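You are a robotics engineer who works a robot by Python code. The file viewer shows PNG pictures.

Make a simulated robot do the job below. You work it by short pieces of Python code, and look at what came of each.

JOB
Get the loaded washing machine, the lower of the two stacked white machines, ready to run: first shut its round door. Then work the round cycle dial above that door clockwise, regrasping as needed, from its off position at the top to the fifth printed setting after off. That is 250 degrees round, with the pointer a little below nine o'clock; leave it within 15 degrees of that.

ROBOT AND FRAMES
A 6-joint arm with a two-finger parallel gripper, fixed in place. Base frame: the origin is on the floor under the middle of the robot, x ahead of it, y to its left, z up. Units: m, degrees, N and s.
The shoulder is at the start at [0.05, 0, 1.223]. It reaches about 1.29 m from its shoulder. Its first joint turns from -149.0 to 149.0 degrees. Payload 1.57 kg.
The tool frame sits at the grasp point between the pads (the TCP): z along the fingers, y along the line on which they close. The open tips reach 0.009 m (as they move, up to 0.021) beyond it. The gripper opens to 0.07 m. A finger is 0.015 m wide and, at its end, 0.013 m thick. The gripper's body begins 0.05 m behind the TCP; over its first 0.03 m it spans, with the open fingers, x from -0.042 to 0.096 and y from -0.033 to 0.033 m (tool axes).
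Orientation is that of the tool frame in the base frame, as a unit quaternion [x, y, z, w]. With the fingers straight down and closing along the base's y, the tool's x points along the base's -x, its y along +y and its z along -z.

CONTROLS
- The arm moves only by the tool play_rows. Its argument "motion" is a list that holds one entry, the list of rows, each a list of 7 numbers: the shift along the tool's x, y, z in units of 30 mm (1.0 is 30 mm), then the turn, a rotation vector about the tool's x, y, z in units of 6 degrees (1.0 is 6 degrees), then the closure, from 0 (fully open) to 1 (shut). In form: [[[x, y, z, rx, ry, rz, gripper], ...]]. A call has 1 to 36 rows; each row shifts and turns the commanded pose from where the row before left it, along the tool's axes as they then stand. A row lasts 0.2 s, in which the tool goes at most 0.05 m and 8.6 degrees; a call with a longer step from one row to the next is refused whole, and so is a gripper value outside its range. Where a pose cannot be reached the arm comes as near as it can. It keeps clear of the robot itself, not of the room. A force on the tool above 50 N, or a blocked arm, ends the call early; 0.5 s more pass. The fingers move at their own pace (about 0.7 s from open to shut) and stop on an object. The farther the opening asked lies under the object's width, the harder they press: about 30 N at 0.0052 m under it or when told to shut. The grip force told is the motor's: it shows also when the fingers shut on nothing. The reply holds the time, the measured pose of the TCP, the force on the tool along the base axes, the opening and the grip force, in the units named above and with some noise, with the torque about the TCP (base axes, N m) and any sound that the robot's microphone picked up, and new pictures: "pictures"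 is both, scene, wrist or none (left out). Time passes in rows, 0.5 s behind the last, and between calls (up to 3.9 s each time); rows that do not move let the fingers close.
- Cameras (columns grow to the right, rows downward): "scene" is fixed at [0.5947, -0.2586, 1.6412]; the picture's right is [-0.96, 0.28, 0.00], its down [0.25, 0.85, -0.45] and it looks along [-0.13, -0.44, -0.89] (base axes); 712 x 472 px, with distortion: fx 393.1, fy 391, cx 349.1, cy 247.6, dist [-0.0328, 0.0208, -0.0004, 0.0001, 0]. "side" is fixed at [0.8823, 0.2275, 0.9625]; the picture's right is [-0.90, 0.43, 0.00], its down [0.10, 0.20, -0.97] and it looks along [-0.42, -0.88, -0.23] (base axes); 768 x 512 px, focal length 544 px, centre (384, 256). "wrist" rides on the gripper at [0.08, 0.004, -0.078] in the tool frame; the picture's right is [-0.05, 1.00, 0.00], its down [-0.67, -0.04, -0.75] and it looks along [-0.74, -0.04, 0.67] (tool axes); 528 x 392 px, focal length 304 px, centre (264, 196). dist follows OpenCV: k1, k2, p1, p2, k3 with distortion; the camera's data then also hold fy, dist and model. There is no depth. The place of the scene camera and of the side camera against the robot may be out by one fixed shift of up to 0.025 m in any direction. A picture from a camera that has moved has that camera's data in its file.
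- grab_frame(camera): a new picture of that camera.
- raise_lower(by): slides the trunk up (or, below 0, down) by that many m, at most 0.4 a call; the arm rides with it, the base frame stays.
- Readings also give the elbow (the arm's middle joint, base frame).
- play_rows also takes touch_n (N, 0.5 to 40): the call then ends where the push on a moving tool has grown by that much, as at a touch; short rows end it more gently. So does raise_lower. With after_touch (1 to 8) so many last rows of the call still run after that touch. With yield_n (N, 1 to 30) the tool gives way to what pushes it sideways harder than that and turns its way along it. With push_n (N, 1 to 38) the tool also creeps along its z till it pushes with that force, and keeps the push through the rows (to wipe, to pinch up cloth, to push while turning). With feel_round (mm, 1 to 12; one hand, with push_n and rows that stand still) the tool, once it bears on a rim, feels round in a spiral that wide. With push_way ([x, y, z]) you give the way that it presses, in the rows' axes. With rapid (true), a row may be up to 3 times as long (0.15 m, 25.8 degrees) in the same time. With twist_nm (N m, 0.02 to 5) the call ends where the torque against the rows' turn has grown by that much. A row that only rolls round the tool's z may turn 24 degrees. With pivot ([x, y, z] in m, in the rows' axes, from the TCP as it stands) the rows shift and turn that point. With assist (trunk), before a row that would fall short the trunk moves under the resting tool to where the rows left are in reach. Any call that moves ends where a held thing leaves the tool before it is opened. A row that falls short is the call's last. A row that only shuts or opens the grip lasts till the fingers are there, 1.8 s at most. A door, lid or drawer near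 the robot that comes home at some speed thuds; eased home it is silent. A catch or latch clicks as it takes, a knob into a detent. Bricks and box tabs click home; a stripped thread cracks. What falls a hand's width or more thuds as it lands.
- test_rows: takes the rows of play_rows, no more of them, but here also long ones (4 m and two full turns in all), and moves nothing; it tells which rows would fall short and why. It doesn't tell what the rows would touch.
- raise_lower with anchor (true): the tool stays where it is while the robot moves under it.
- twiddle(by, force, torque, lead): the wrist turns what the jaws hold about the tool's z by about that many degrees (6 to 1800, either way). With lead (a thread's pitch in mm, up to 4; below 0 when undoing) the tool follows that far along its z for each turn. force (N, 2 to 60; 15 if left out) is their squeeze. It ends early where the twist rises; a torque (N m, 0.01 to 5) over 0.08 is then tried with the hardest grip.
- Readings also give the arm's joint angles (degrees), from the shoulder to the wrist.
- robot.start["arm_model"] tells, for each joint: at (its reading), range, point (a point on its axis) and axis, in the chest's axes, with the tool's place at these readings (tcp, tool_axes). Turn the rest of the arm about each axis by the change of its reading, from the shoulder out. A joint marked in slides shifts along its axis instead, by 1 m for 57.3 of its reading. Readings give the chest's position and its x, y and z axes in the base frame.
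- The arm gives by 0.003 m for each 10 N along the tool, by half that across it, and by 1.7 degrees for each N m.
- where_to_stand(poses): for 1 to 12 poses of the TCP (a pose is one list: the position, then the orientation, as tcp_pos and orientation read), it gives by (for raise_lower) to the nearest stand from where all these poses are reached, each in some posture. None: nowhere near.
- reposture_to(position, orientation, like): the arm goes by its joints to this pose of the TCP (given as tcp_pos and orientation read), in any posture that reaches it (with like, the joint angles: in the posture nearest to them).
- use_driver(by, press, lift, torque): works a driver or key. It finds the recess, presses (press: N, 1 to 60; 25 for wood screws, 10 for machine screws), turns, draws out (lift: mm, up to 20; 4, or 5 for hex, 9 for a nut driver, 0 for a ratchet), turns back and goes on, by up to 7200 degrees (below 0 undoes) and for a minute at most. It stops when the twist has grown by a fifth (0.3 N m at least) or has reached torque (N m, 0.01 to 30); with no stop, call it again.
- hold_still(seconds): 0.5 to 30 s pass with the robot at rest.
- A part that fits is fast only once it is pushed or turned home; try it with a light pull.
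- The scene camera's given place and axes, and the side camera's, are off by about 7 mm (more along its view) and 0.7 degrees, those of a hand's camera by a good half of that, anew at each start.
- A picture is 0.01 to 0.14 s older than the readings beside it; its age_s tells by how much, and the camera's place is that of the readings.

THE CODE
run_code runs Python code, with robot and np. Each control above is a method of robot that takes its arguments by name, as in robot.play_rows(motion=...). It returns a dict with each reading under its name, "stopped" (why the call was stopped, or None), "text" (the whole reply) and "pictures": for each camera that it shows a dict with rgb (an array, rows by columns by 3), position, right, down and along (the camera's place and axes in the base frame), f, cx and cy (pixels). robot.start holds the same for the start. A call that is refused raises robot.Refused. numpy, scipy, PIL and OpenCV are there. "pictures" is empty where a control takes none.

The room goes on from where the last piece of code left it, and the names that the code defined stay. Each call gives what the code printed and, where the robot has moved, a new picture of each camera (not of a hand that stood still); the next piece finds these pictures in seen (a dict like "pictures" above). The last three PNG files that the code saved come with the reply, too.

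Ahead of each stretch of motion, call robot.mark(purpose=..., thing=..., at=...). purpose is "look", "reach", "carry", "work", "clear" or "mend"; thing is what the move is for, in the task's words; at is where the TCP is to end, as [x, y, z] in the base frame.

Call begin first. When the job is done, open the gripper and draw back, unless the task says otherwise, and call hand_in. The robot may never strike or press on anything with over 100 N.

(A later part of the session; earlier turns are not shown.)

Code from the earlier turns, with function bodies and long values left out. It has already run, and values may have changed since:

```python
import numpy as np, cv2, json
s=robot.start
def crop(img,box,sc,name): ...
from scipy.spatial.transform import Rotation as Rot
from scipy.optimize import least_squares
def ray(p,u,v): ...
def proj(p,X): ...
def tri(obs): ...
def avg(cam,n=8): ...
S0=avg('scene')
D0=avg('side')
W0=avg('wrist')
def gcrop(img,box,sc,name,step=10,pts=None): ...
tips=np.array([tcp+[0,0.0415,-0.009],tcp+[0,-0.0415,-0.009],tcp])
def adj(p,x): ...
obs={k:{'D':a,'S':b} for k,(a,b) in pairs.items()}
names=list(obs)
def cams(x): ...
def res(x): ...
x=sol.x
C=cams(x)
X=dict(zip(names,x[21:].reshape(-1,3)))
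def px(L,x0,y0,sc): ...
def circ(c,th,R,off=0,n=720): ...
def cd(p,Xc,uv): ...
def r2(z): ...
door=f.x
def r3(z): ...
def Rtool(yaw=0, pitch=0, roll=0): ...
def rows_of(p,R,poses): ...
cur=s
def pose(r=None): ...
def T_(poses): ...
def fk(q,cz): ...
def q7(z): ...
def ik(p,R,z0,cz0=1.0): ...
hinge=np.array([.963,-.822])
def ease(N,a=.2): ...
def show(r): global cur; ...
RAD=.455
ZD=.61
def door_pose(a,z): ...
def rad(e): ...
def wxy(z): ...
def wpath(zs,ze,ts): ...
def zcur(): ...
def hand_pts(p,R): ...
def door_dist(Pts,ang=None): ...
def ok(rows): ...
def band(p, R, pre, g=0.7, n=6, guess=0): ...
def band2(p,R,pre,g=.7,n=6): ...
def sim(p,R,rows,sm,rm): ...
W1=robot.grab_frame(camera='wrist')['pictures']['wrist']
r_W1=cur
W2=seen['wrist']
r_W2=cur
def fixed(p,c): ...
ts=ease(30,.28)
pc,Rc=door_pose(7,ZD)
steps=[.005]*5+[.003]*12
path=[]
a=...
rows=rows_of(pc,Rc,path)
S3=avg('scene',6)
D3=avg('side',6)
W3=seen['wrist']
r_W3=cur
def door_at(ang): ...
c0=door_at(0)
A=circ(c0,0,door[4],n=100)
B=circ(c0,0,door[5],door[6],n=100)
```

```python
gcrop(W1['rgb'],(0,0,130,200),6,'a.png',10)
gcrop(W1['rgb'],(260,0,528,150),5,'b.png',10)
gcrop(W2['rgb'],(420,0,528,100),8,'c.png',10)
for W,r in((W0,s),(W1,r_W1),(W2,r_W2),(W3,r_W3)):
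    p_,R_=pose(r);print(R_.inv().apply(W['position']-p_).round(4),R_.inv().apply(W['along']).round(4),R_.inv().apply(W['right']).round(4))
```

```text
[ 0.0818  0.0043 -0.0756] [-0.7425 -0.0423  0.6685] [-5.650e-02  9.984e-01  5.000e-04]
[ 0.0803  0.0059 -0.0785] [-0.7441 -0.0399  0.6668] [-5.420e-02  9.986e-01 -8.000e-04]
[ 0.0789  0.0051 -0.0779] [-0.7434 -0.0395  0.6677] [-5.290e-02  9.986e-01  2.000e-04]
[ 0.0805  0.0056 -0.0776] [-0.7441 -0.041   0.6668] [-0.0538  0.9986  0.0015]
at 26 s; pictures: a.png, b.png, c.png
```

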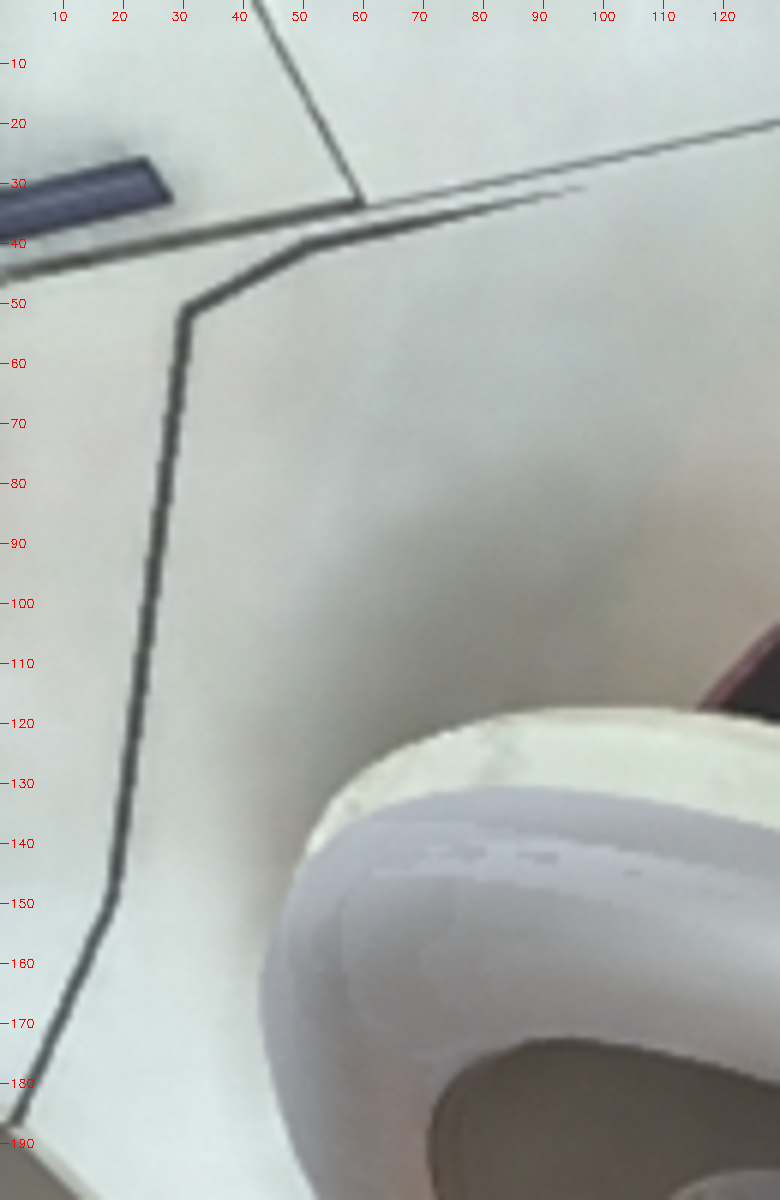

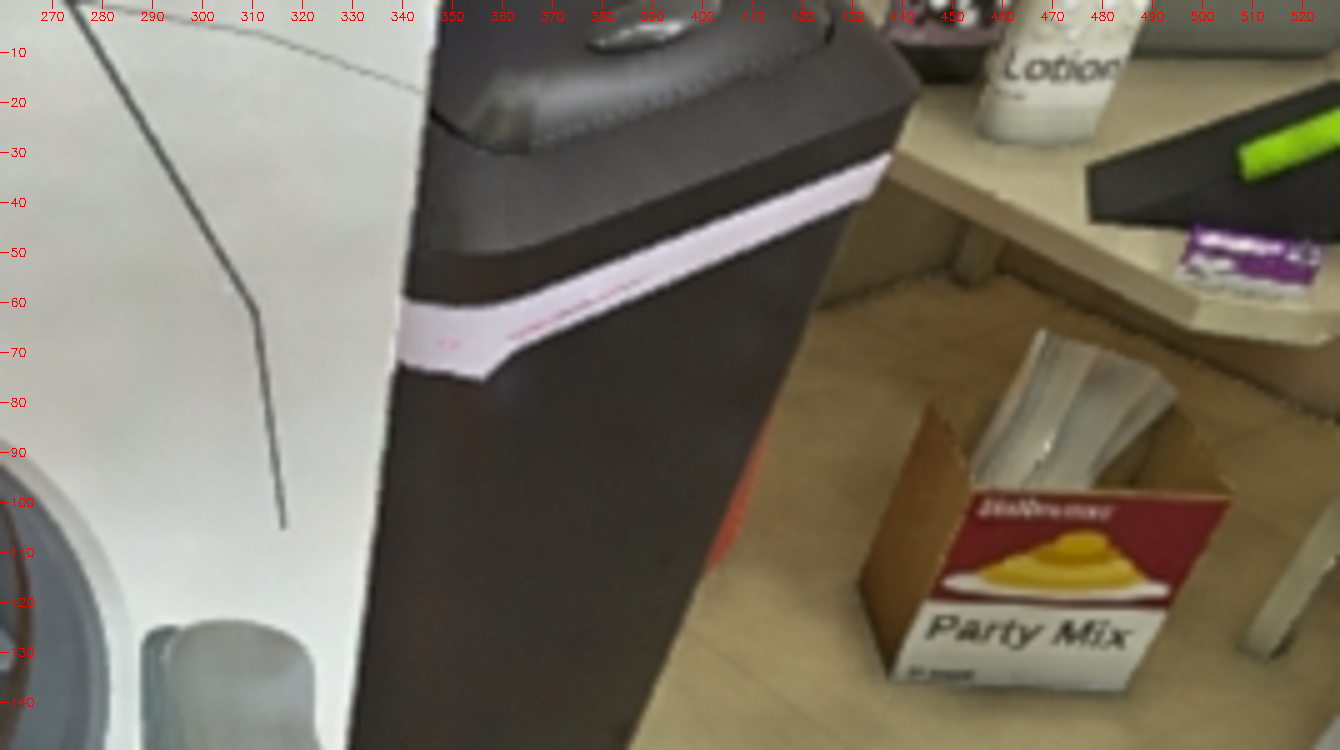

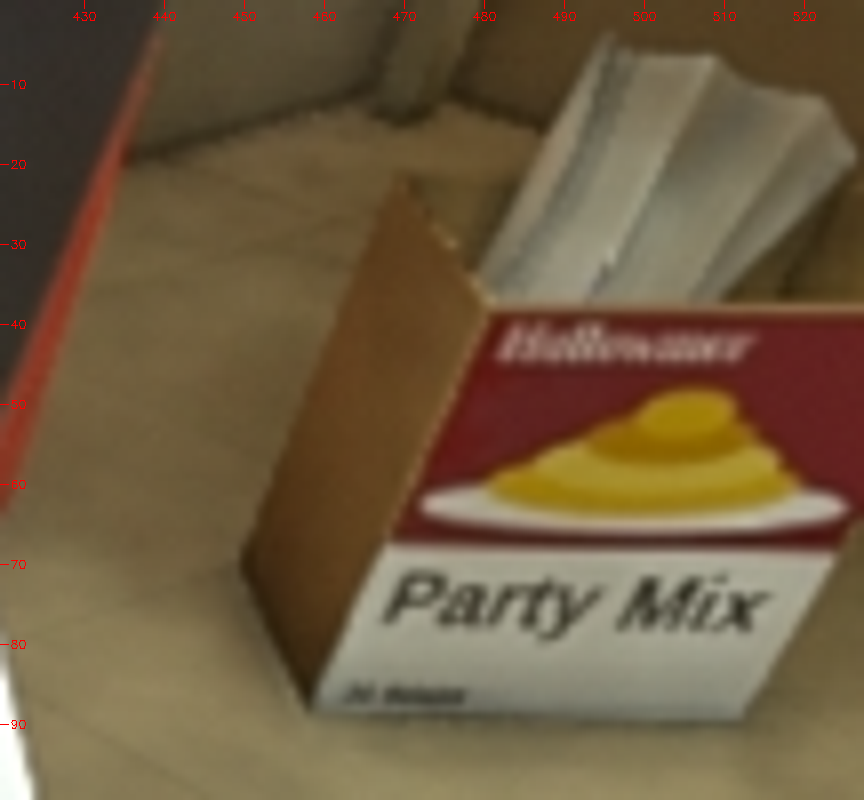

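```python
obs['drawer_br']['W1']=(59.8,33.2);obs['l4']['W1']=(30.5,51.5);obs['l5']['W1']=(18.5,149.5);obs['line2']['W1']=(310.6,61.8);obs['line3']['W1']=(316.2,105.2);obs['line3']['W3']=(398.7,169.3)
obs['pm1'].update(W1=(437.5,135.3),W2=(458.3,88.3));obs['pm2'].update(W1=(484.3,137.3),W2=(512,89.3));obs['pm3'].update(W1=(454.8,97),W2=(480.5,38));obs['pm4'].update(W1=(505.8,98.5))
obs['gh']['W1']=(508.3,32.5);obs['bag']['W1']=(356.3,75.5);obs['bag'].pop('W',None)
obs['tip2']={'S':(271.3,391.5)};obs['tip3']={'S':(325.5,240.5)}
WR={'W':(W0,s),'W1':(W1,r_W1),'W2':(W2,r_W2),'W3':(W3,r_W3)}
def wadj(W,r,h,e):
    p_,R_=pose(r);return adj(W,np.r_[R_.apply(h[:3])+e[:3],R_.apply(h[3:])+e[3:]])
def bundle():
    global names,C,X,HE
    names=[n for n in obs if len(obs[n])>1];wk=list(WR);nb=21+6*len(wk)
    def cams(x):
        sh=np.r_[0,0,0,x[18:21]];d={'S':adj(S0,x[0:6]+sh),'D':adj(D0,x[6:12]+sh)}
        for i,k in enumerate(wk): d[k]=wadj(*WR[k],x[12:18],x[21+6*i:27+6*i])
        return d
    t2=pose(r_W2)[0]+pose(r_W2)[1].apply([.004,0,.021])
    def res(x):
        C=cams(x);X=dict(zip(names,x[nb:].reshape(-1,3)));r=[]
        for n in names:
            for c,uv in obs[n].items(): r+=list((proj(C[c],X[n])[0]-uv)/0.6)
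        r+=list(x[0:3]/.7)+list(x[3:6]/.006)+list(x[6:9]/.7)+list(x[9:12]/.006)+list(x[12:15]/.4)+list(x[15:18]/.003)+list(x[18:21]/.012)
        r+=list((x[21:nb].reshape(-1,6)/[.12,.12,.12,.0008,.0008,.0008]).ravel())
        for n in('pm1','pm2','rb1'): r.append(X[n][2]/.003)
        r.append((X['thr'][2]-.004)/.005)
        r+=list((X['tipP']-tips[0])/.003)+list((X['tipM']-tips[1])/.003)+list((proj(C['S'],t2)[0]-obs['tip2']['S'])/1.)
        for a,b in(('hot','b5'),('b2','b3'),('power','start'),('l4','line_c'),('l5','line2')): r.append((X[a][2]-X[b][2])/.002)
        return np.array(r)
    C_=cams(np.r_[x[:21],np.zeros(nb-21)])
    X0=np.array([tri([(C_[c],*uv) for c,uv in obs[n].items()])[0] for n in names])
    sol=least_squares(res,np.r_[x[:21],np.zeros(nb-21),X0.ravel()],loss='soft_l1',x_scale='jac')
    C=cams(sol.x);X=dict(zip(names,sol.x[nb:].reshape(-1,3)));HE=sol.x[12:18];print(sol.x[:21].round(4))
    for n in names: print(n,X[n].round(4),[(c,(proj(C[c],X[n])[0]-uv).round(1).tolist()) for c,uv in obs[n].items()])
    return sol
sol=bundle()
print((X['bar_top']+X['bar_bot'])/2)
```

```text
[-4.5070e-01  1.3307e+00  7.4910e-01  2.0000e-04 -2.4000e-03 -1.1800e-02
 -2.6330e-01  1.2910e-01 -3.4600e-02  1.6000e-03  2.6000e-03  3.3000e-03
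 -3.0980e-01 -2.3050e-01  3.3520e-01 -8.0000e-04 -1.1000e-03 -2.3000e-03
  8.4000e-03  6.0000e-04 -1.7000e-02]
power [ 0.7939 -0.8495  0.8623] [('D', [-0.2, -0.0]), ('S', [0.3, 0.0])]
hot [ 0.806  -0.8491  0.8271] [('D', [-0.2, -0.0]), ('S', [0.3, 0.0])]
b2 [ 0.7817 -0.8501  0.8269] [('D', [-0.2, -0.0]), ('S', [0.2, 0.0])]
start [ 0.6084 -0.8498  0.8621] [('D', [-0.1, -0.1]), ('S', [0.2, 0.0])]
b3 [ 0.6213 -0.8483  0.8269] [('D', [-0.2, -0.0]), ('S', [0.3, 0.0])]
b4 [ 0.5969 -0.8492  0.8269] [('D', [-0.1, -0.0]), ('S', [0.1, 0.0])]
b5 [ 0.573  -0.8492  0.8269] [('D', [-0.1, -0.1]), ('S', [0.1, 0.0])]
disp [ 0.5358 -0.8499  0.8484] [('D', [0.0, 0.0]), ('S', [-0.0, -0.0])]
bar_top [ 0.7013 -0.8217  0.8656] [('D', [0.1, 0.0]), ('S', [-0.2, -0.0])]
bar_bot [ 0.702  -0.8225  0.8234] [('D', [0.1, 0.0]), ('S', [-0.1, -0.0])]
off [ 0.7017 -0.8488  0.8805] [('D', [0.2, 0.0]), ('S', [-0.2, -0.0])]
drawer_br [ 0.838  -0.8482  0.7828] [('D', [0.3, -0.1]), ('S', [-0.0, -0.1]), ('W1', [-0.2, 0.2])]
line_c [ 0.5196 -0.8512  0.7678] [('D', [0.3, -0.1]), ('S', [-0.4, -0.0])]
line2 [ 0.4374 -0.8561  0.6392] [('D', [-0.0, 0.1]), ('S', [-0.1, -0.4]), ('W1', [0.2, 0.4])]
line3 [ 0.4186 -0.8538  0.5368] [('D', [-0.0, 0.2]), ('S', [-0.1, 0.2]), ('W', [-0.0, -0.0]), ('W1', [-0.1, -0.3]), ('W3', [0.0, 0.0])]
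l4 [ 0.8822 -0.8527  0.7683] [('D', [-0.1, 0.1]), ('S', [-0.4, 0.1]), ('W1', [0.3, -0.2])]
l5 [ 0.9769 -0.8535  0.6372] [('D', [-0.1, -0.1]), ('S', [0.2, 0.2]), ('W1', [-0.1, -0.2])]
pm1 [-4.1070e-01 -1.0605e+00 -1.0000e-03] [('S', [-0.2, 0.3]), ('D', [0.2, -0.0]), ('W1', [0.1, -0.1]), ('W2', [-0.1, -0.3])]
pm2 [-5.706e-01 -9.451e-01  9.000e-04] [('S', [0.9, -0.1]), ('D', [-0.4, 0.0]), ('W1', [-0.1, 0.2]), ('W2', [0.1, 0.2])]
pm3 [-0.4183 -1.065   0.191 ] [('S', [-0.6, -0.3]), ('D', [0.5, -0.3]), ('W1', [-0.2, 0.2]), ('W2', [0.2, 0.1])]
pm4 [-0.5777 -0.9523  0.1915] [('S', [0.0, -0.2]), ('D', [-0.2, -0.0]), ('W1', [0.2, 0.3])]
rb1 [-2.9760e-01 -1.2288e+00 -5.0000e-04] [('S', [-0.3, 0.0]), ('D', [0.2, -0.2])]
rb2 [-0.439  -1.302   0.3404] [('S', [0.3, 0.1]), ('D', [-0.2, 0.0])]
dot [ 0.0735 -1.1394  0.667 ] [('S', [-0.1, -0.0]), ('D', [0.1, 0.0])]
gh [-0.485  -1.0207  0.4483] [('S', [0.2, 0.2]), ('D', [-0.2, 0.2]), ('W1', [-0.1, -0.3])]
bag [ 0.2146 -0.972   0.5011] [('S', [-0.2, 0.2]), ('D', [0.6, 0.1]), ('W1', [-0.4, -0.4])]
hd [ 0.1143 -1.0439  0.6321] [('S', [0.2, 0.9]), ('D', [0.6, 0.3]), ('W', [-0.4, 0.5])]
wbr [ 0.365  -0.8589  0.015 ] [('S', [-0.2, -0.9]), ('W', [0.5, -0.2]), ('D', [-0.0, 0.0])]
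seam1 [ 0.366  -0.8558  0.2194] [('S', [0.1, -0.1]), ('D', [-0.3, -0.1]), ('W', [0.2, -0.2])]
seam2 [ 0.3605 -0.8635  0.7811] [('S', [-0.9, -0.2]), ('D', [0.5, 0.0]), ('W', [0.0, -0.0])]
thr [ 1.1195 -0.7506  0.0027] [('S', [0.1, 0.0]), ('W', [-0.0, 0.2])]
tipP [ 0.0219 -0.7033  1.0285] [('S', [-0.2, -0.1]), ('D', [0.1, -0.1])]
tipM [ 0.0232 -0.7847  1.0278] [('S', [0.5, -0.0]), ('D', [-0.9, 0.1])]
[ 0.70162435 -0.82209296  0.84450936]
at 26 s; pictures: none, as the robot has not moved
```

```python
R0_=Rtool(0);pc=np.array([.5086,-.779,ZD])
Bz=np.array([[.5086,-.779],[.5086,-.735],[.60,-.75],[.7016,-.75]])
def bez(B,ts):
    u=np.linspace(0,1,400)[:,None];c=(1-u)**3*B[0]+3*u*(1-u)**2*B[1]+3*u*u*(1-u)*B[2]+u**3*B[3]
    L=np.r_[0,np.cumsum(np.linalg.norm(np.diff(c,axis=0),axis=1))];L/=L[-1]
    return np.stack([np.interp(ts,L,c[:,i]) for i in range(c.shape[1])],1)
ts=ease(12,.3)
path=[(np.r_[q,ZD],R0_,1-.55*np.clip((t-.12)/.6,0,1)) for q,t in zip(bez(Bz,ts),ts)]
rows=rows_of(pc,R0_,path);t=robot.test_rows(motion=[rows])['text'];print(t)
if t.startswith('every'):
    robot.mark(purpose='clear',thing="washing machine's round door",at=[.7016,-.75,ZD])
    show(robot.play_rows(motion=[rows]))
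    if cur['stopped'] is None and np.linalg.norm(pose()[0]-path[-1][0])<.006:
        robot.mark(purpose='reach',thing='cycle dial',at=[.7016,-.815,.8445])
        show(robot.raise_lower(by=.8445-.6103))
```

```text
every row is in reach
time: 28.3
tcp_pos: [0.7002, -0.7525, 0.6107]
orientation: [-0.5, 0.501, -0.499, -0.499]
contact_force: [0.0, -0.7, 0.8]
torque: [-0.01, 0.0, -0.05]
gripper_width: 0.0377
finger_force: 0.1
joint angles: [41.0, 0.0, 10.4, 11.5, -89.8, -49.0, -90.1]
elbow: [0.6247, -0.4993, 0.6124]
joints allow a turn about the tool's z of: [260.0, -80.0]
trunk travel left (down, up): [-0.106, 0.864]
chest position: [0.001, -0.0, 0.6117]
chest axes: [[1.0, 0.0, 0.0], [0.0, 1.0, 0.0], [0.0, 0.0, 1.0]]
stopped: None
time: 31.3
tcp_pos: [0.7003, -0.7521, 0.8444]
orientation: [0.501, -0.5, 0.5, 0.498]
contact_force: [0.7, 0.6, -0.5]
torque: [-0.03, 0.0, -0.02]
gripper_width: 0.0377
finger_force: 0.0
joint angles: [41.0, 0.0, 10.4, 11.5, -89.8, -48.9, -90.1]
elbow: [0.6256, -0.4998, 0.8463]
trunk travel left (down, up): [-0.34, 0.63]
chest position: [0.0007, -0.0002, 0.8454]
chest axes: [[1.0, 0.0, 0.0001], [0.0, 1.0, 0.0], [-0.0001, 0.0, 1.0]]
stopped: None
at 31 s; pictures: scene, wrist, side
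```

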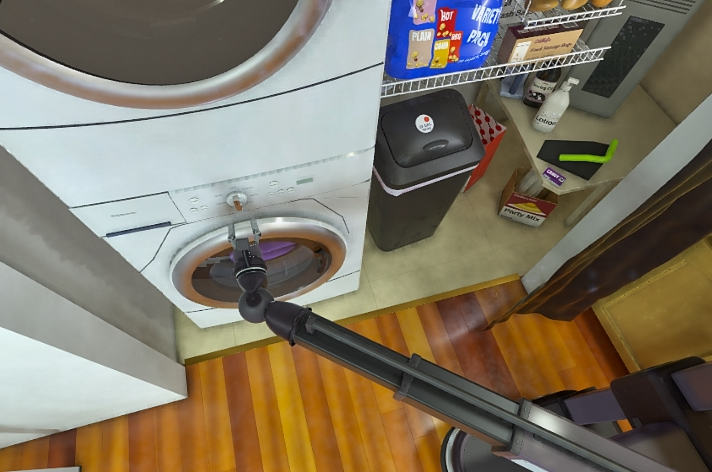

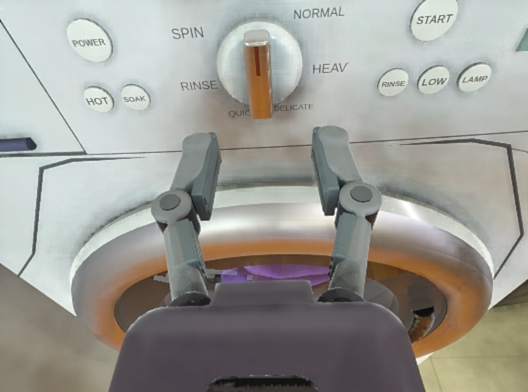

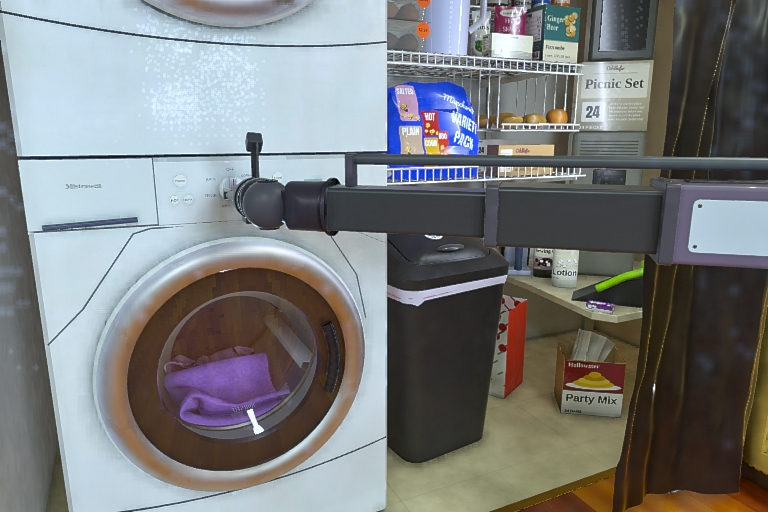

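```python
W4=avg('wrist',6);r_W4=cur;S4=avg('scene',6)
gcrop(W4['rgb'],(160,0,370,210),6,'a.png',10)
gcrop(W4['rgb'],(0,0,528,180),3,'b.png',20)
gcrop(S4['rgb'],(205,175,295,275),10,'c.png',10)
```

```text
at 31 s; pictures: a.png, b.png, c.png
```

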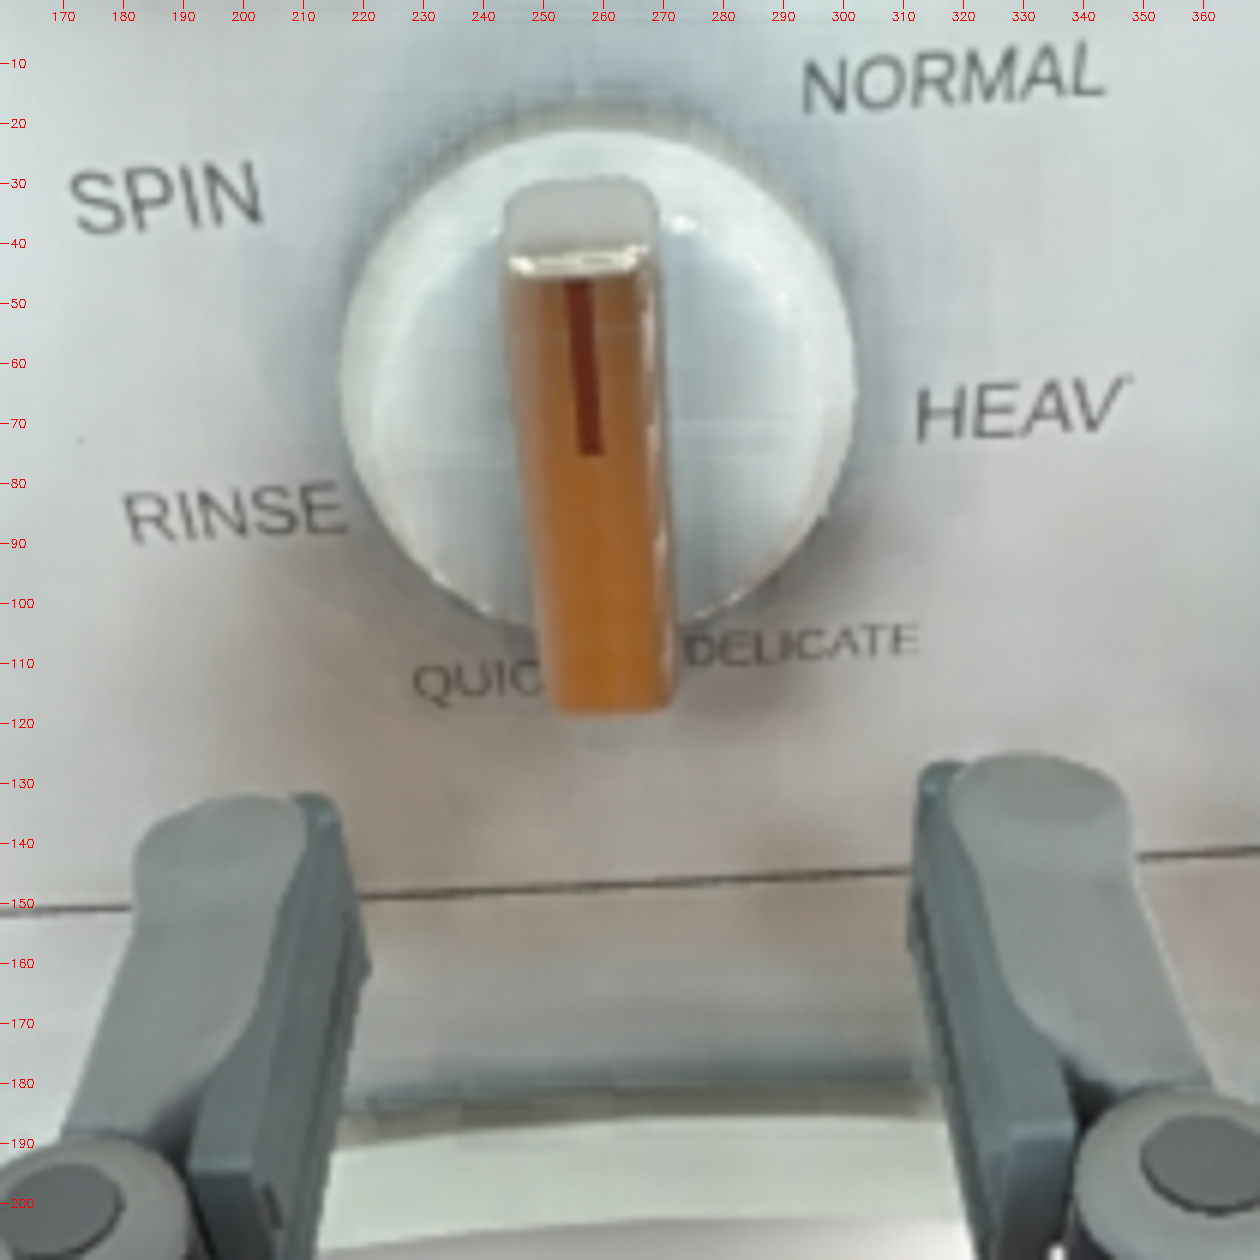

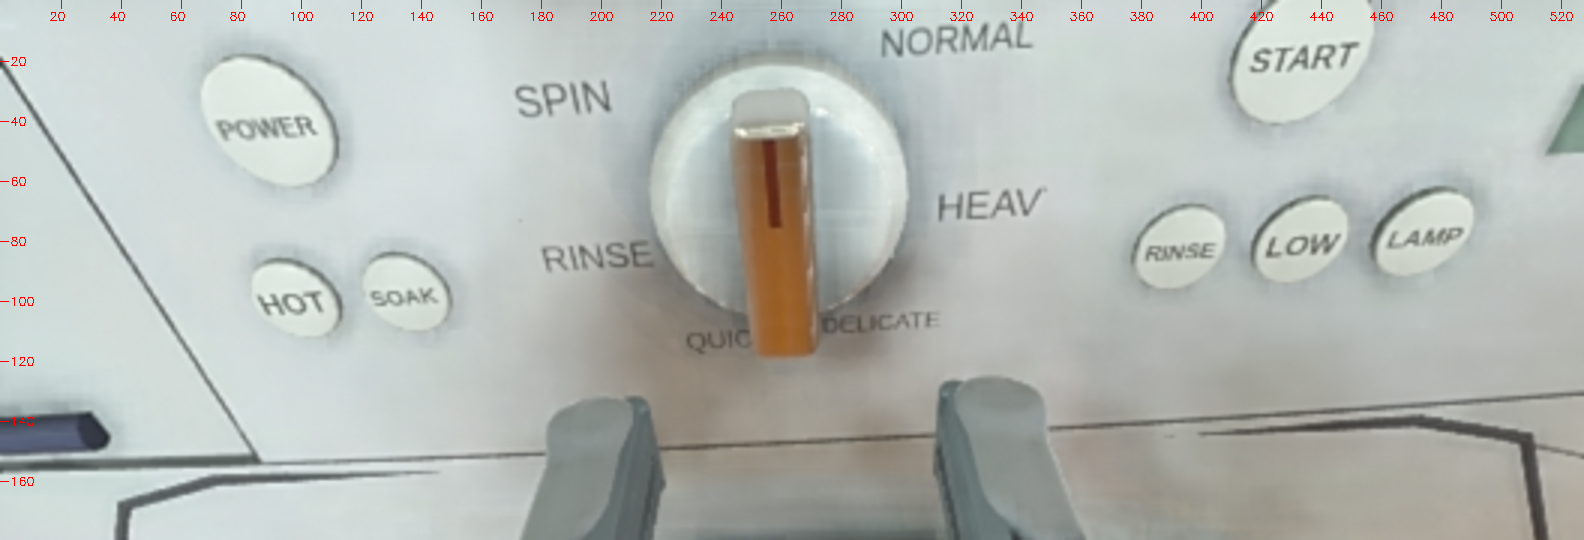

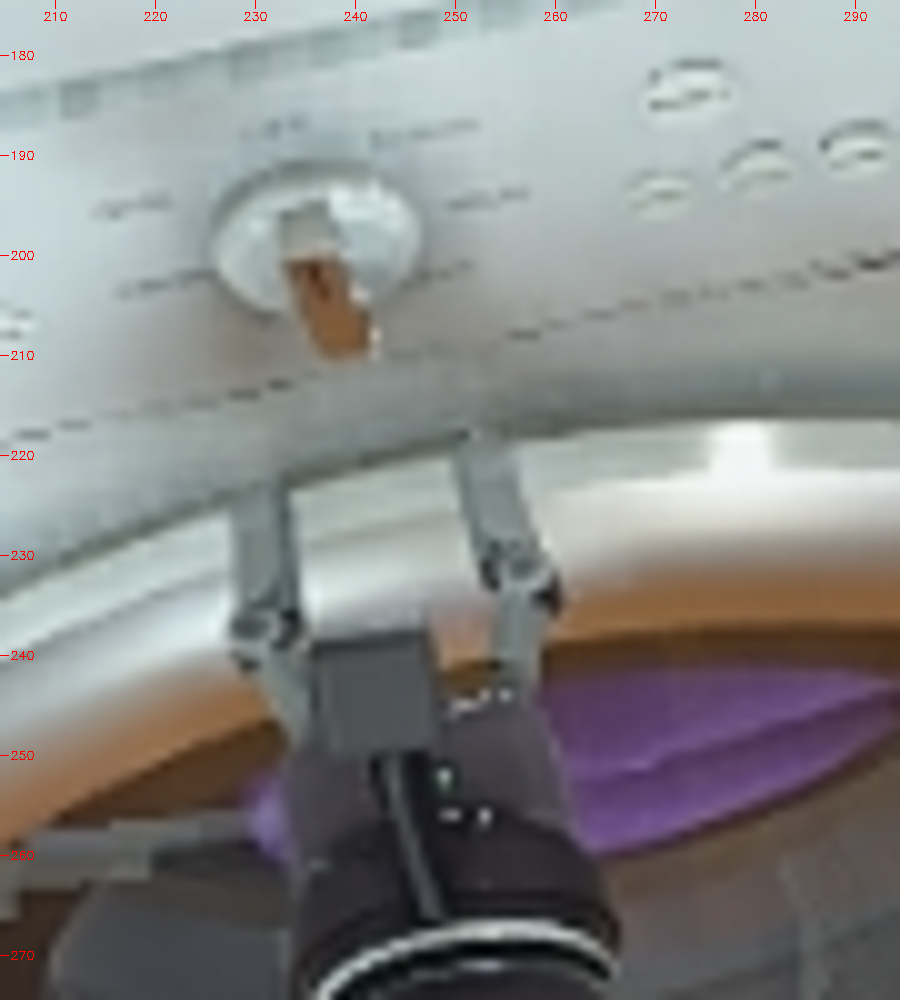

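```python
WR['W4']=(W4,r_W4)
for n,uv in {'power':(88.5,42),'hot':(96.7,100.3),'b2':(134.3,98.5),'start':(434,18.5),'b3':(392.7,82.8),'b4':(433.7,80.8),'b5':(474.3,78.5),'drawer_br':(85.5,152.8),'l4':(40.5,168),'line_c':(508.5,145.5),'bar_top':(255.6,43.5),'bar_bot':(261.5,118.5)}.items(): obs[n]['W4']=uv
obs['bar_root']={'W4':(256.3,29.3),'S':(234.8,194.7)}
x=sol.x;sol=bundle()
print('dial',(X['bar_top']+X['bar_bot'])/2,'tcp',cur['tcp_pos'])
p_,R_=pose();Wc=C['W4']
def on_plane(p,uv,pt,n):
    o,d=ray(p,*uv);return o+d*((np.array(pt)-o)@n)/(d@n)
for nm,(a,b) in {'padtop':((215.5,133.5),(313,128)),'padlow':((221,160.5),(310.5,156)),'padroot':((201,194.5),(328,189))}.items():
    for xx in((.0075,) if nm!='padlow' else(-.0075,)):
        print(nm,[R_.inv().apply(on_plane(Wc,uv,p_+R_.apply([xx,0,0]),R_.apply([1,0,0]))-p_).round(4) for uv in(a,b)])
for uv in((216.3,63),(302.3,63),(258,21),(245.5,75),(270.5,75)):
    print(uv,[on_plane(Wc,uv,[0,y,0],np.array([0,1,0])).round(4) for y in(-.842,-.822)])
```

```text
[-6.2140e-01  1.4345e+00  8.2080e-01  1.2000e-03 -5.0000e-04 -1.3100e-02
 -3.5450e-01  1.4840e-01 -1.0500e-02  6.0000e-04  9.0000e-04  3.3000e-03
 -2.2110e-01 -2.1730e-01  3.1800e-01 -1.2000e-03 -2.0000e-04 -1.3000e-03
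  8.3000e-03  1.7000e-03 -1.9300e-02]
power [ 0.7938 -0.846   0.8615] [('D', [-0.3, 0.3]), ('S', [0.3, 0.5]), ('W4', [0.0, -0.2])]
hot [ 0.8057 -0.8456  0.8269] [('D', [-0.3, 0.1]), ('S', [0.3, 0.4]), ('W4', [0.0, -0.1])]
b2 [ 0.7816 -0.8457  0.8267] [('D', [-0.2, 0.1]), ('S', [0.2, 0.7]), ('W4', [0.0, -0.2])]
start [ 0.6084 -0.8474  0.8615] [('D', [-0.1, 0.1]), ('S', [0.3, 0.2]), ('W4', [-0.0, -0.1])]
b3 [ 0.6212 -0.8464  0.8269] [('D', [-0.2, -0.1]), ('S', [0.4, -0.1]), ('W4', [-0.0, 0.1])]
b4 [ 0.5968 -0.8463  0.8268] [('D', [0.1, 0.0]), ('S', [0.3, 0.3]), ('W4', [-0.1, -0.1])]
b5 [ 0.573  -0.8462  0.8269] [('D', [0.1, -0.1]), ('S', [0.2, 0.3]), ('W4', [-0.1, -0.1])]
disp [ 0.5361 -0.848   0.8483] [('D', [0.0, 0.0]), ('S', [-0.0, -0.0])]
bar_top [ 0.7014 -0.8193  0.8658] [('D', [-0.0, -0.2]), ('S', [-0.3, -0.1]), ('W4', [0.1, 0.1])]
bar_bot [ 0.7015 -0.8213  0.8234] [('D', [0.1, -0.2]), ('S', [0.0, -0.4]), ('W4', [-0.1, 0.1])]
off [ 0.7016 -0.8464  0.8802] [('D', [0.1, 0.0]), ('S', [-0.2, -0.0])]
drawer_br [ 0.8374 -0.8492  0.7822] [('D', [0.2, -0.1]), ('S', [-0.0, -1.1]), ('W1', [-0.0, 0.1]), ('W4', [-0.1, 0.1])]
line_c [ 0.5196 -0.851   0.768 ] [('D', [0.2, -0.2]), ('S', [-0.4, -0.5]), ('W4', [0.0, 0.1])]
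line2 [ 0.4376 -0.8555  0.6394] [('D', [-0.1, 0.0]), ('S', [-0.1, -0.6]), ('W1', [0.3, 0.5])]
line3 [ 0.4184 -0.8538  0.5372] [('D', [-0.0, 0.1]), ('S', [-0.1, 0.0]), ('W', [-0.1, 0.1]), ('W1', [-0.0, -0.3]), ('W3', [0.0, 0.1])]
l4 [ 0.8813 -0.8499  0.7686] [('D', [-0.1, -0.1]), ('S', [-0.4, 0.2]), ('W1', [0.0, -0.1]), ('W4', [0.1, 0.1])]
l5 [ 0.9757 -0.8515  0.6375] [('D', [0.0, -0.2]), ('S', [0.2, 0.1]), ('W1', [-0.1, -0.0])]
pm1 [-4.1190e-01 -1.0634e+00 -1.0000e-03] [('S', [-0.2, 0.4]), ('D', [0.2, -0.0]), ('W1', [0.0, -0.2]), ('W2', [-0.1, -0.3])]
pm2 [-5.722e-01 -9.482e-01  7.000e-04] [('S', [1.0, -0.0]), ('D', [-0.3, -0.0]), ('W1', [-0.2, 0.2]), ('W2', [0.1, 0.2])]
pm3 [-0.4196 -1.0679  0.1909] [('S', [-0.6, -0.3]), ('D', [0.4, -0.3]), ('W1', [-0.2, 0.1]), ('W2', [0.2, 0.1])]
pm4 [-0.5793 -0.9553  0.1913] [('S', [0.0, -0.2]), ('D', [-0.2, -0.0]), ('W1', [0.2, 0.3])]
rb1 [-2.9900e-01 -1.2322e+00 -6.0000e-04] [('S', [-0.3, 0.1]), ('D', [0.2, -0.2])]
rb2 [-0.4401 -1.3048  0.3407] [('S', [0.3, 0.1]), ('D', [-0.3, 0.0])]
dot [ 0.0739 -1.1393  0.6675] [('S', [-0.1, -0.0]), ('D', [0.1, 0.0])]
gh [-0.4861 -1.0232  0.4483] [('S', [0.2, 0.2]), ('D', [-0.2, 0.2]), ('W1', [-0.0, -0.3])]
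bag [ 0.2148 -0.9722  0.5015] [('S', [-0.2, 0.2]), ('D', [0.5, 0.1]), ('W1', [-0.3, -0.3])]
hd [ 0.1147 -1.0434  0.6324] [('S', [0.2, 1.0]), ('D', [0.6, 0.4]), ('W', [-0.4, 0.5])]
wbr [ 0.3647 -0.8596  0.016 ] [('S', [-0.4, -0.8]), ('W', [0.4, -0.2]), ('D', [0.0, 0.0])]
seam1 [ 0.3657 -0.8562  0.2201] [('S', [0.0, -0.1]), ('D', [-0.2, -0.1]), ('W', [0.2, -0.2])]
seam2 [ 0.3606 -0.8628  0.7808] [('S', [-0.9, -0.3]), ('D', [0.6, 0.1]), ('W', [0.1, -0.0])]
thr [ 1.1172 -0.7508  0.0032] [('S', [0.0, -0.0]), ('W', [0.1, 0.1])]
tipP [ 0.0226 -0.7026  1.0278] [('S', [-0.2, -0.2]), ('D', [0.2, -0.1])]
tipM [ 0.0237 -0.7839  1.0272] [('S', [0.6, -0.1]), ('D', [-0.9, 0.1])]
bar_root [ 0.7012 -0.8345  0.8665] [('W4', [0.1, 0.0]), ('S', [-0.4, 0.0])]
dial [ 0.70142113 -0.82031264  0.8446227 ] tcp [0.7003, -0.7521, 0.8444]
padtop [array([ 0.0075, -0.0174,  0.019 ]), array([0.0075, 0.0212, 0.0193])]
padlow [array([-0.0075, -0.0178,  0.0198]), array([-0.0075,  0.0211,  0.0199])]
padroot [array([ 0.0075, -0.0189, -0.0134]), array([ 0.0075,  0.0223, -0.0134])]
(216.3, 63) [array([ 0.7254, -0.842 ,  0.8476]), array([ 0.7217, -0.822 ,  0.8567])]
(302.3, 63) [array([ 0.6771, -0.842 ,  0.8446]), array([ 0.6791, -0.822 ,  0.8541])]
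(258, 21) [array([ 0.7004, -0.842 ,  0.8677]), array([ 0.6997, -0.822 ,  0.8745])]
(245.5, 75) [array([ 0.7097, -0.842 ,  0.8395]), array([ 0.7079, -0.822 ,  0.8496])]
(270.5, 75) [array([ 0.6953, -0.842 ,  0.8386]), array([ 0.6952, -0.822 ,  0.8488])]
at 31 s; pictures: none, as the robot has not moved
```

```python
pc=np.array([.7003,-.7521,.8444]);pg=np.array([.7032,-.811,.8444])
ts=ease(7,.4)
path=[(pc+(pg-pc)*np.array([min(1,t*1.6),t,t]),R0_,.45+.12*t) for t in ts]+[(pg,R0_,.7),(pg,R0_,1),(pg,R0_,1)]
rows=rows_of(pc,R0_,path)
turn=[[0,0,0,0,0,250/6/24,1]]*24
t=robot.test_rows(motion=[rows+turn])['text'];print(t)
if t.startswith('every'):
    robot.mark(purpose='reach',thing='cycle dial',at=[float(v) for v in pg])
    show(robot.play_rows(motion=[rows]))
    W5=robot.grab_frame(camera='wrist')['pictures']['wrist']
    gcrop(W5['rgb'],(160,40,370,250),5,'a.png',10)
```

```text
every row is in reach
time: 34.4
tcp_pos: [0.7032, -0.8097, 0.8458]
orientation: [0.501, -0.501, 0.5, 0.497]
contact_force: [1.5, 4.8, 0.0]
mean force: [0.41, 4.36, 0.35]
torque: [0.03, -0.01, 0.24]
gripper_width: 0.013
finger_force: 29.2
joint angles: [43.7, 0.0, 11.6, 12.6, -89.7, -46.2, -90.1]
elbow: [0.6291, -0.5553, 0.8448]
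joints allow a turn about the tool's z of: [260.0, -80.0]
trunk travel left (down, up): [-0.34, 0.63]
chest position: [0.0003, 0.0001, 0.8456]
chest axes: [[1.0, 0.0, 0.0], [0.0, 1.0, -0.0003], [0.0, 0.0003, 1.0]]
stopped: None
at 34 s; pictures: scene, wrist, side, a.png
```

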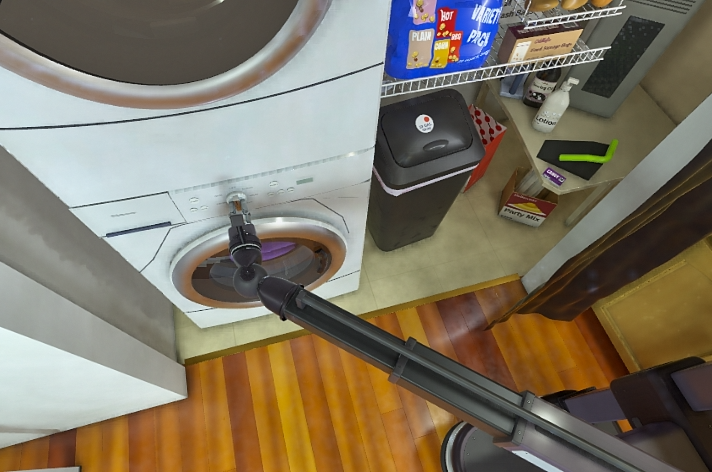

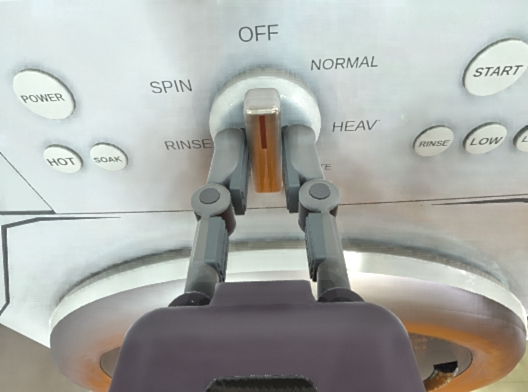

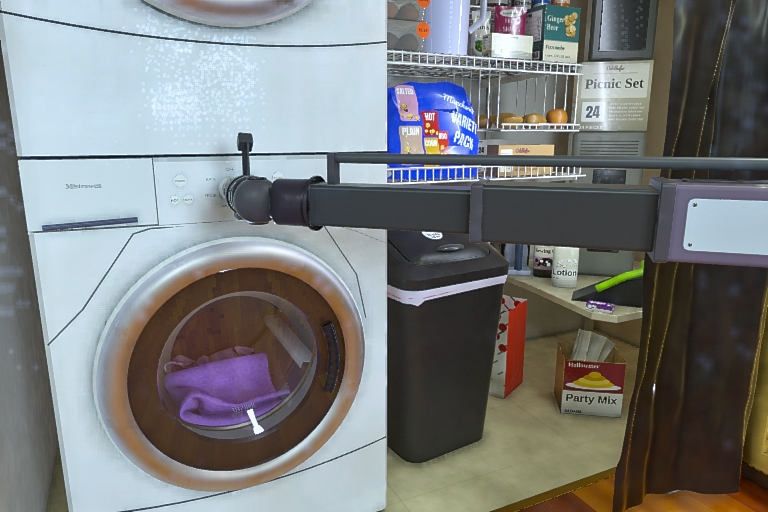

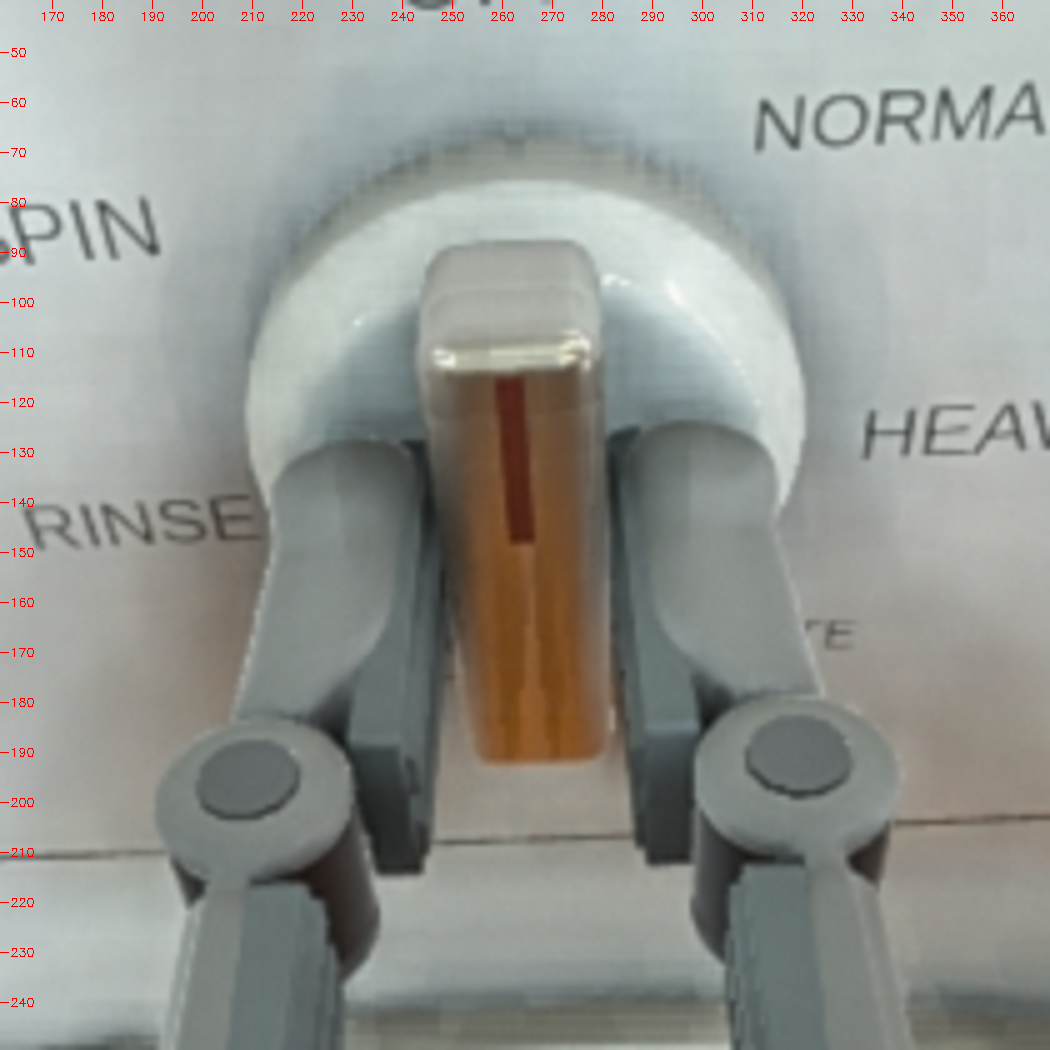

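```python
W5c=wadj(W5,cur,HE,np.zeros(6))
bt=on_plane(W5c,(261.5,111.5),[0,-.8203,0],np.array([0,1,0]));bb=on_plane(W5c,(268,192),[0,-.8203,0],np.array([0,1,0]))
ax=(bt+bb)/2;print(bt,bb,ax,cur['tcp_pos'])
if abs(ax[2]-.845)<.002:
    d=np.diff(np.r_[0,ease(26,.18)])*250
    robot.mark(purpose='work',thing='cycle dial',at=[float(v) for v in pg])
    show(robot.play_rows(motion=[[[0,0,0,0,0,float(a/6),1] for a in d]],twist_nm=0.8))
    print('roll',np.degrees((R0_.inv()*pose()[1]).as_rotvec()))
```

```text
[ 0.70091813 -0.8203      0.86539488] [ 0.70070661 -0.8203      0.82453791] [ 0.70081237 -0.8203      0.84496639] [0.7032, -0.8097, 0.8458]
time: 39.8
tcp_pos: [0.7025, -0.8095, 0.846]
orientation: [0.695, 0.124, -0.126, 0.696]
contact_force: [-2.9, 2.1, 3.4]
torque: [0.15, 0.02, -0.02]
gripper_width: 0.013
finger_force: 30.2
joint angles: [43.6, 0.0, 11.7, 12.5, -90.1, -46.6, 159.6]
elbow: [0.6291, -0.5553, 0.8448]
joints allow a turn about the tool's z of: [10.0, -330.0]
trunk travel left (down, up): [-0.34, 0.63]
chest position: [-0.0001, 0.0001, 0.8456]
chest axes: [[1.0, 0.0, 0.0006], [0.0, 1.0, -0.0003], [-0.0006, 0.0003, 1.0]]
stopped: None
roll [-2.01787054e-01 -6.72623513e-02 -1.10377519e+02]
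at 40 s; pictures: scene, wrist, side
```

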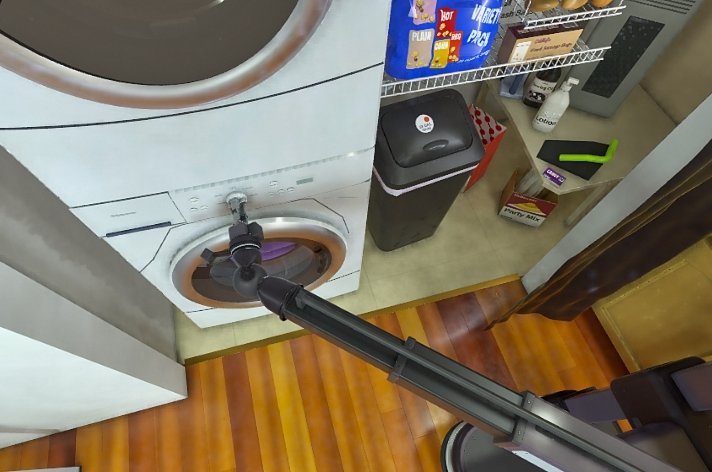

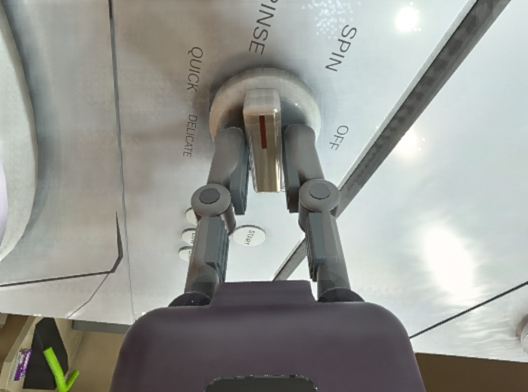

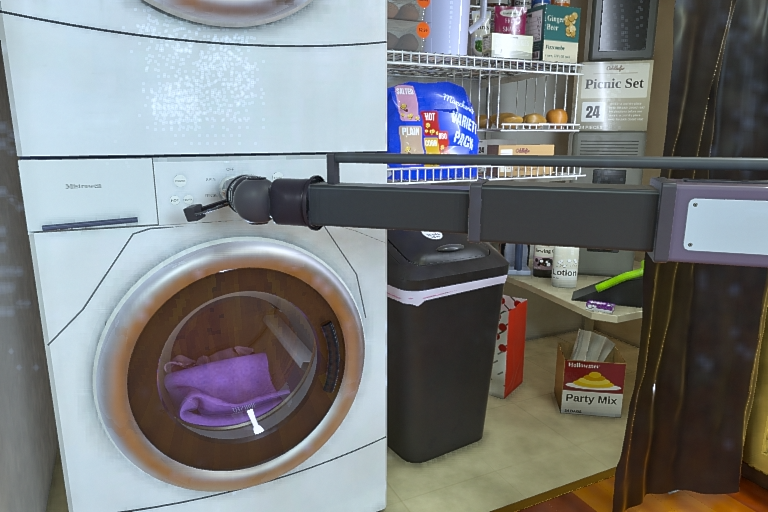

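```python
d=np.diff(np.r_[0,ease(9,.35)])*.15
rows=[[0,0,0,0,0,0,.6],[0,0,0,0,0,0,.45]]+[[0,0,float(-a/.03),0,0,0,float(max(0,.4-.1*i))] for i,a in enumerate(d)]
t=robot.test_rows(motion=[rows])['text'];print(t)
if t.startswith('every'):
    robot.mark(purpose='clear',thing='cycle dial',at=[.703,-.66,.845])
    show(robot.play_rows(motion=[rows]))
    W6=avg('wrist',4);S6=avg('scene',6);D6=avg('side',6)
    gcrop(D6['rgb'],(160,150,340,230),7,'a.png')
    gcrop(S6['rgb'],(150,160,370,330),5,'b.png',20,[(proj(C['S'],circ(c0,0,door[5],door[6],n=100)),(0,255,0))])
    gcrop(W6['rgb'],(160,0,370,130),5,'c.png')
```

```text
every row is in reach
time: 43.2
tcp_pos: [0.7031, -0.6601, 0.8459]
orientation: [0.696, 0.126, -0.123, 0.696]
contact_force: [-0.3, -0.6, 0.7]
torque: [0.0, -0.02, -0.01]
gripper_width: 0.0699
finger_force: 0.1
joint angles: [36.0, 0.0, 9.0, 9.8, -89.9, -53.8, 159.8]
elbow: [0.6205, -0.4168, 0.8459]
joints allow a turn about the tool's z of: [10.0, -330.0]
trunk travel left (down, up): [-0.341, 0.629]
chest position: [0.0003, -0.0001, 0.8456]
chest axes: [[1.0, 0.0, 0.0], [0.0, 1.0, 0.0], [0.0, 0.0, 1.0]]
stopped: None
at 43 s; pictures: scene, wrist, side, a.png, b.png, c.png
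```

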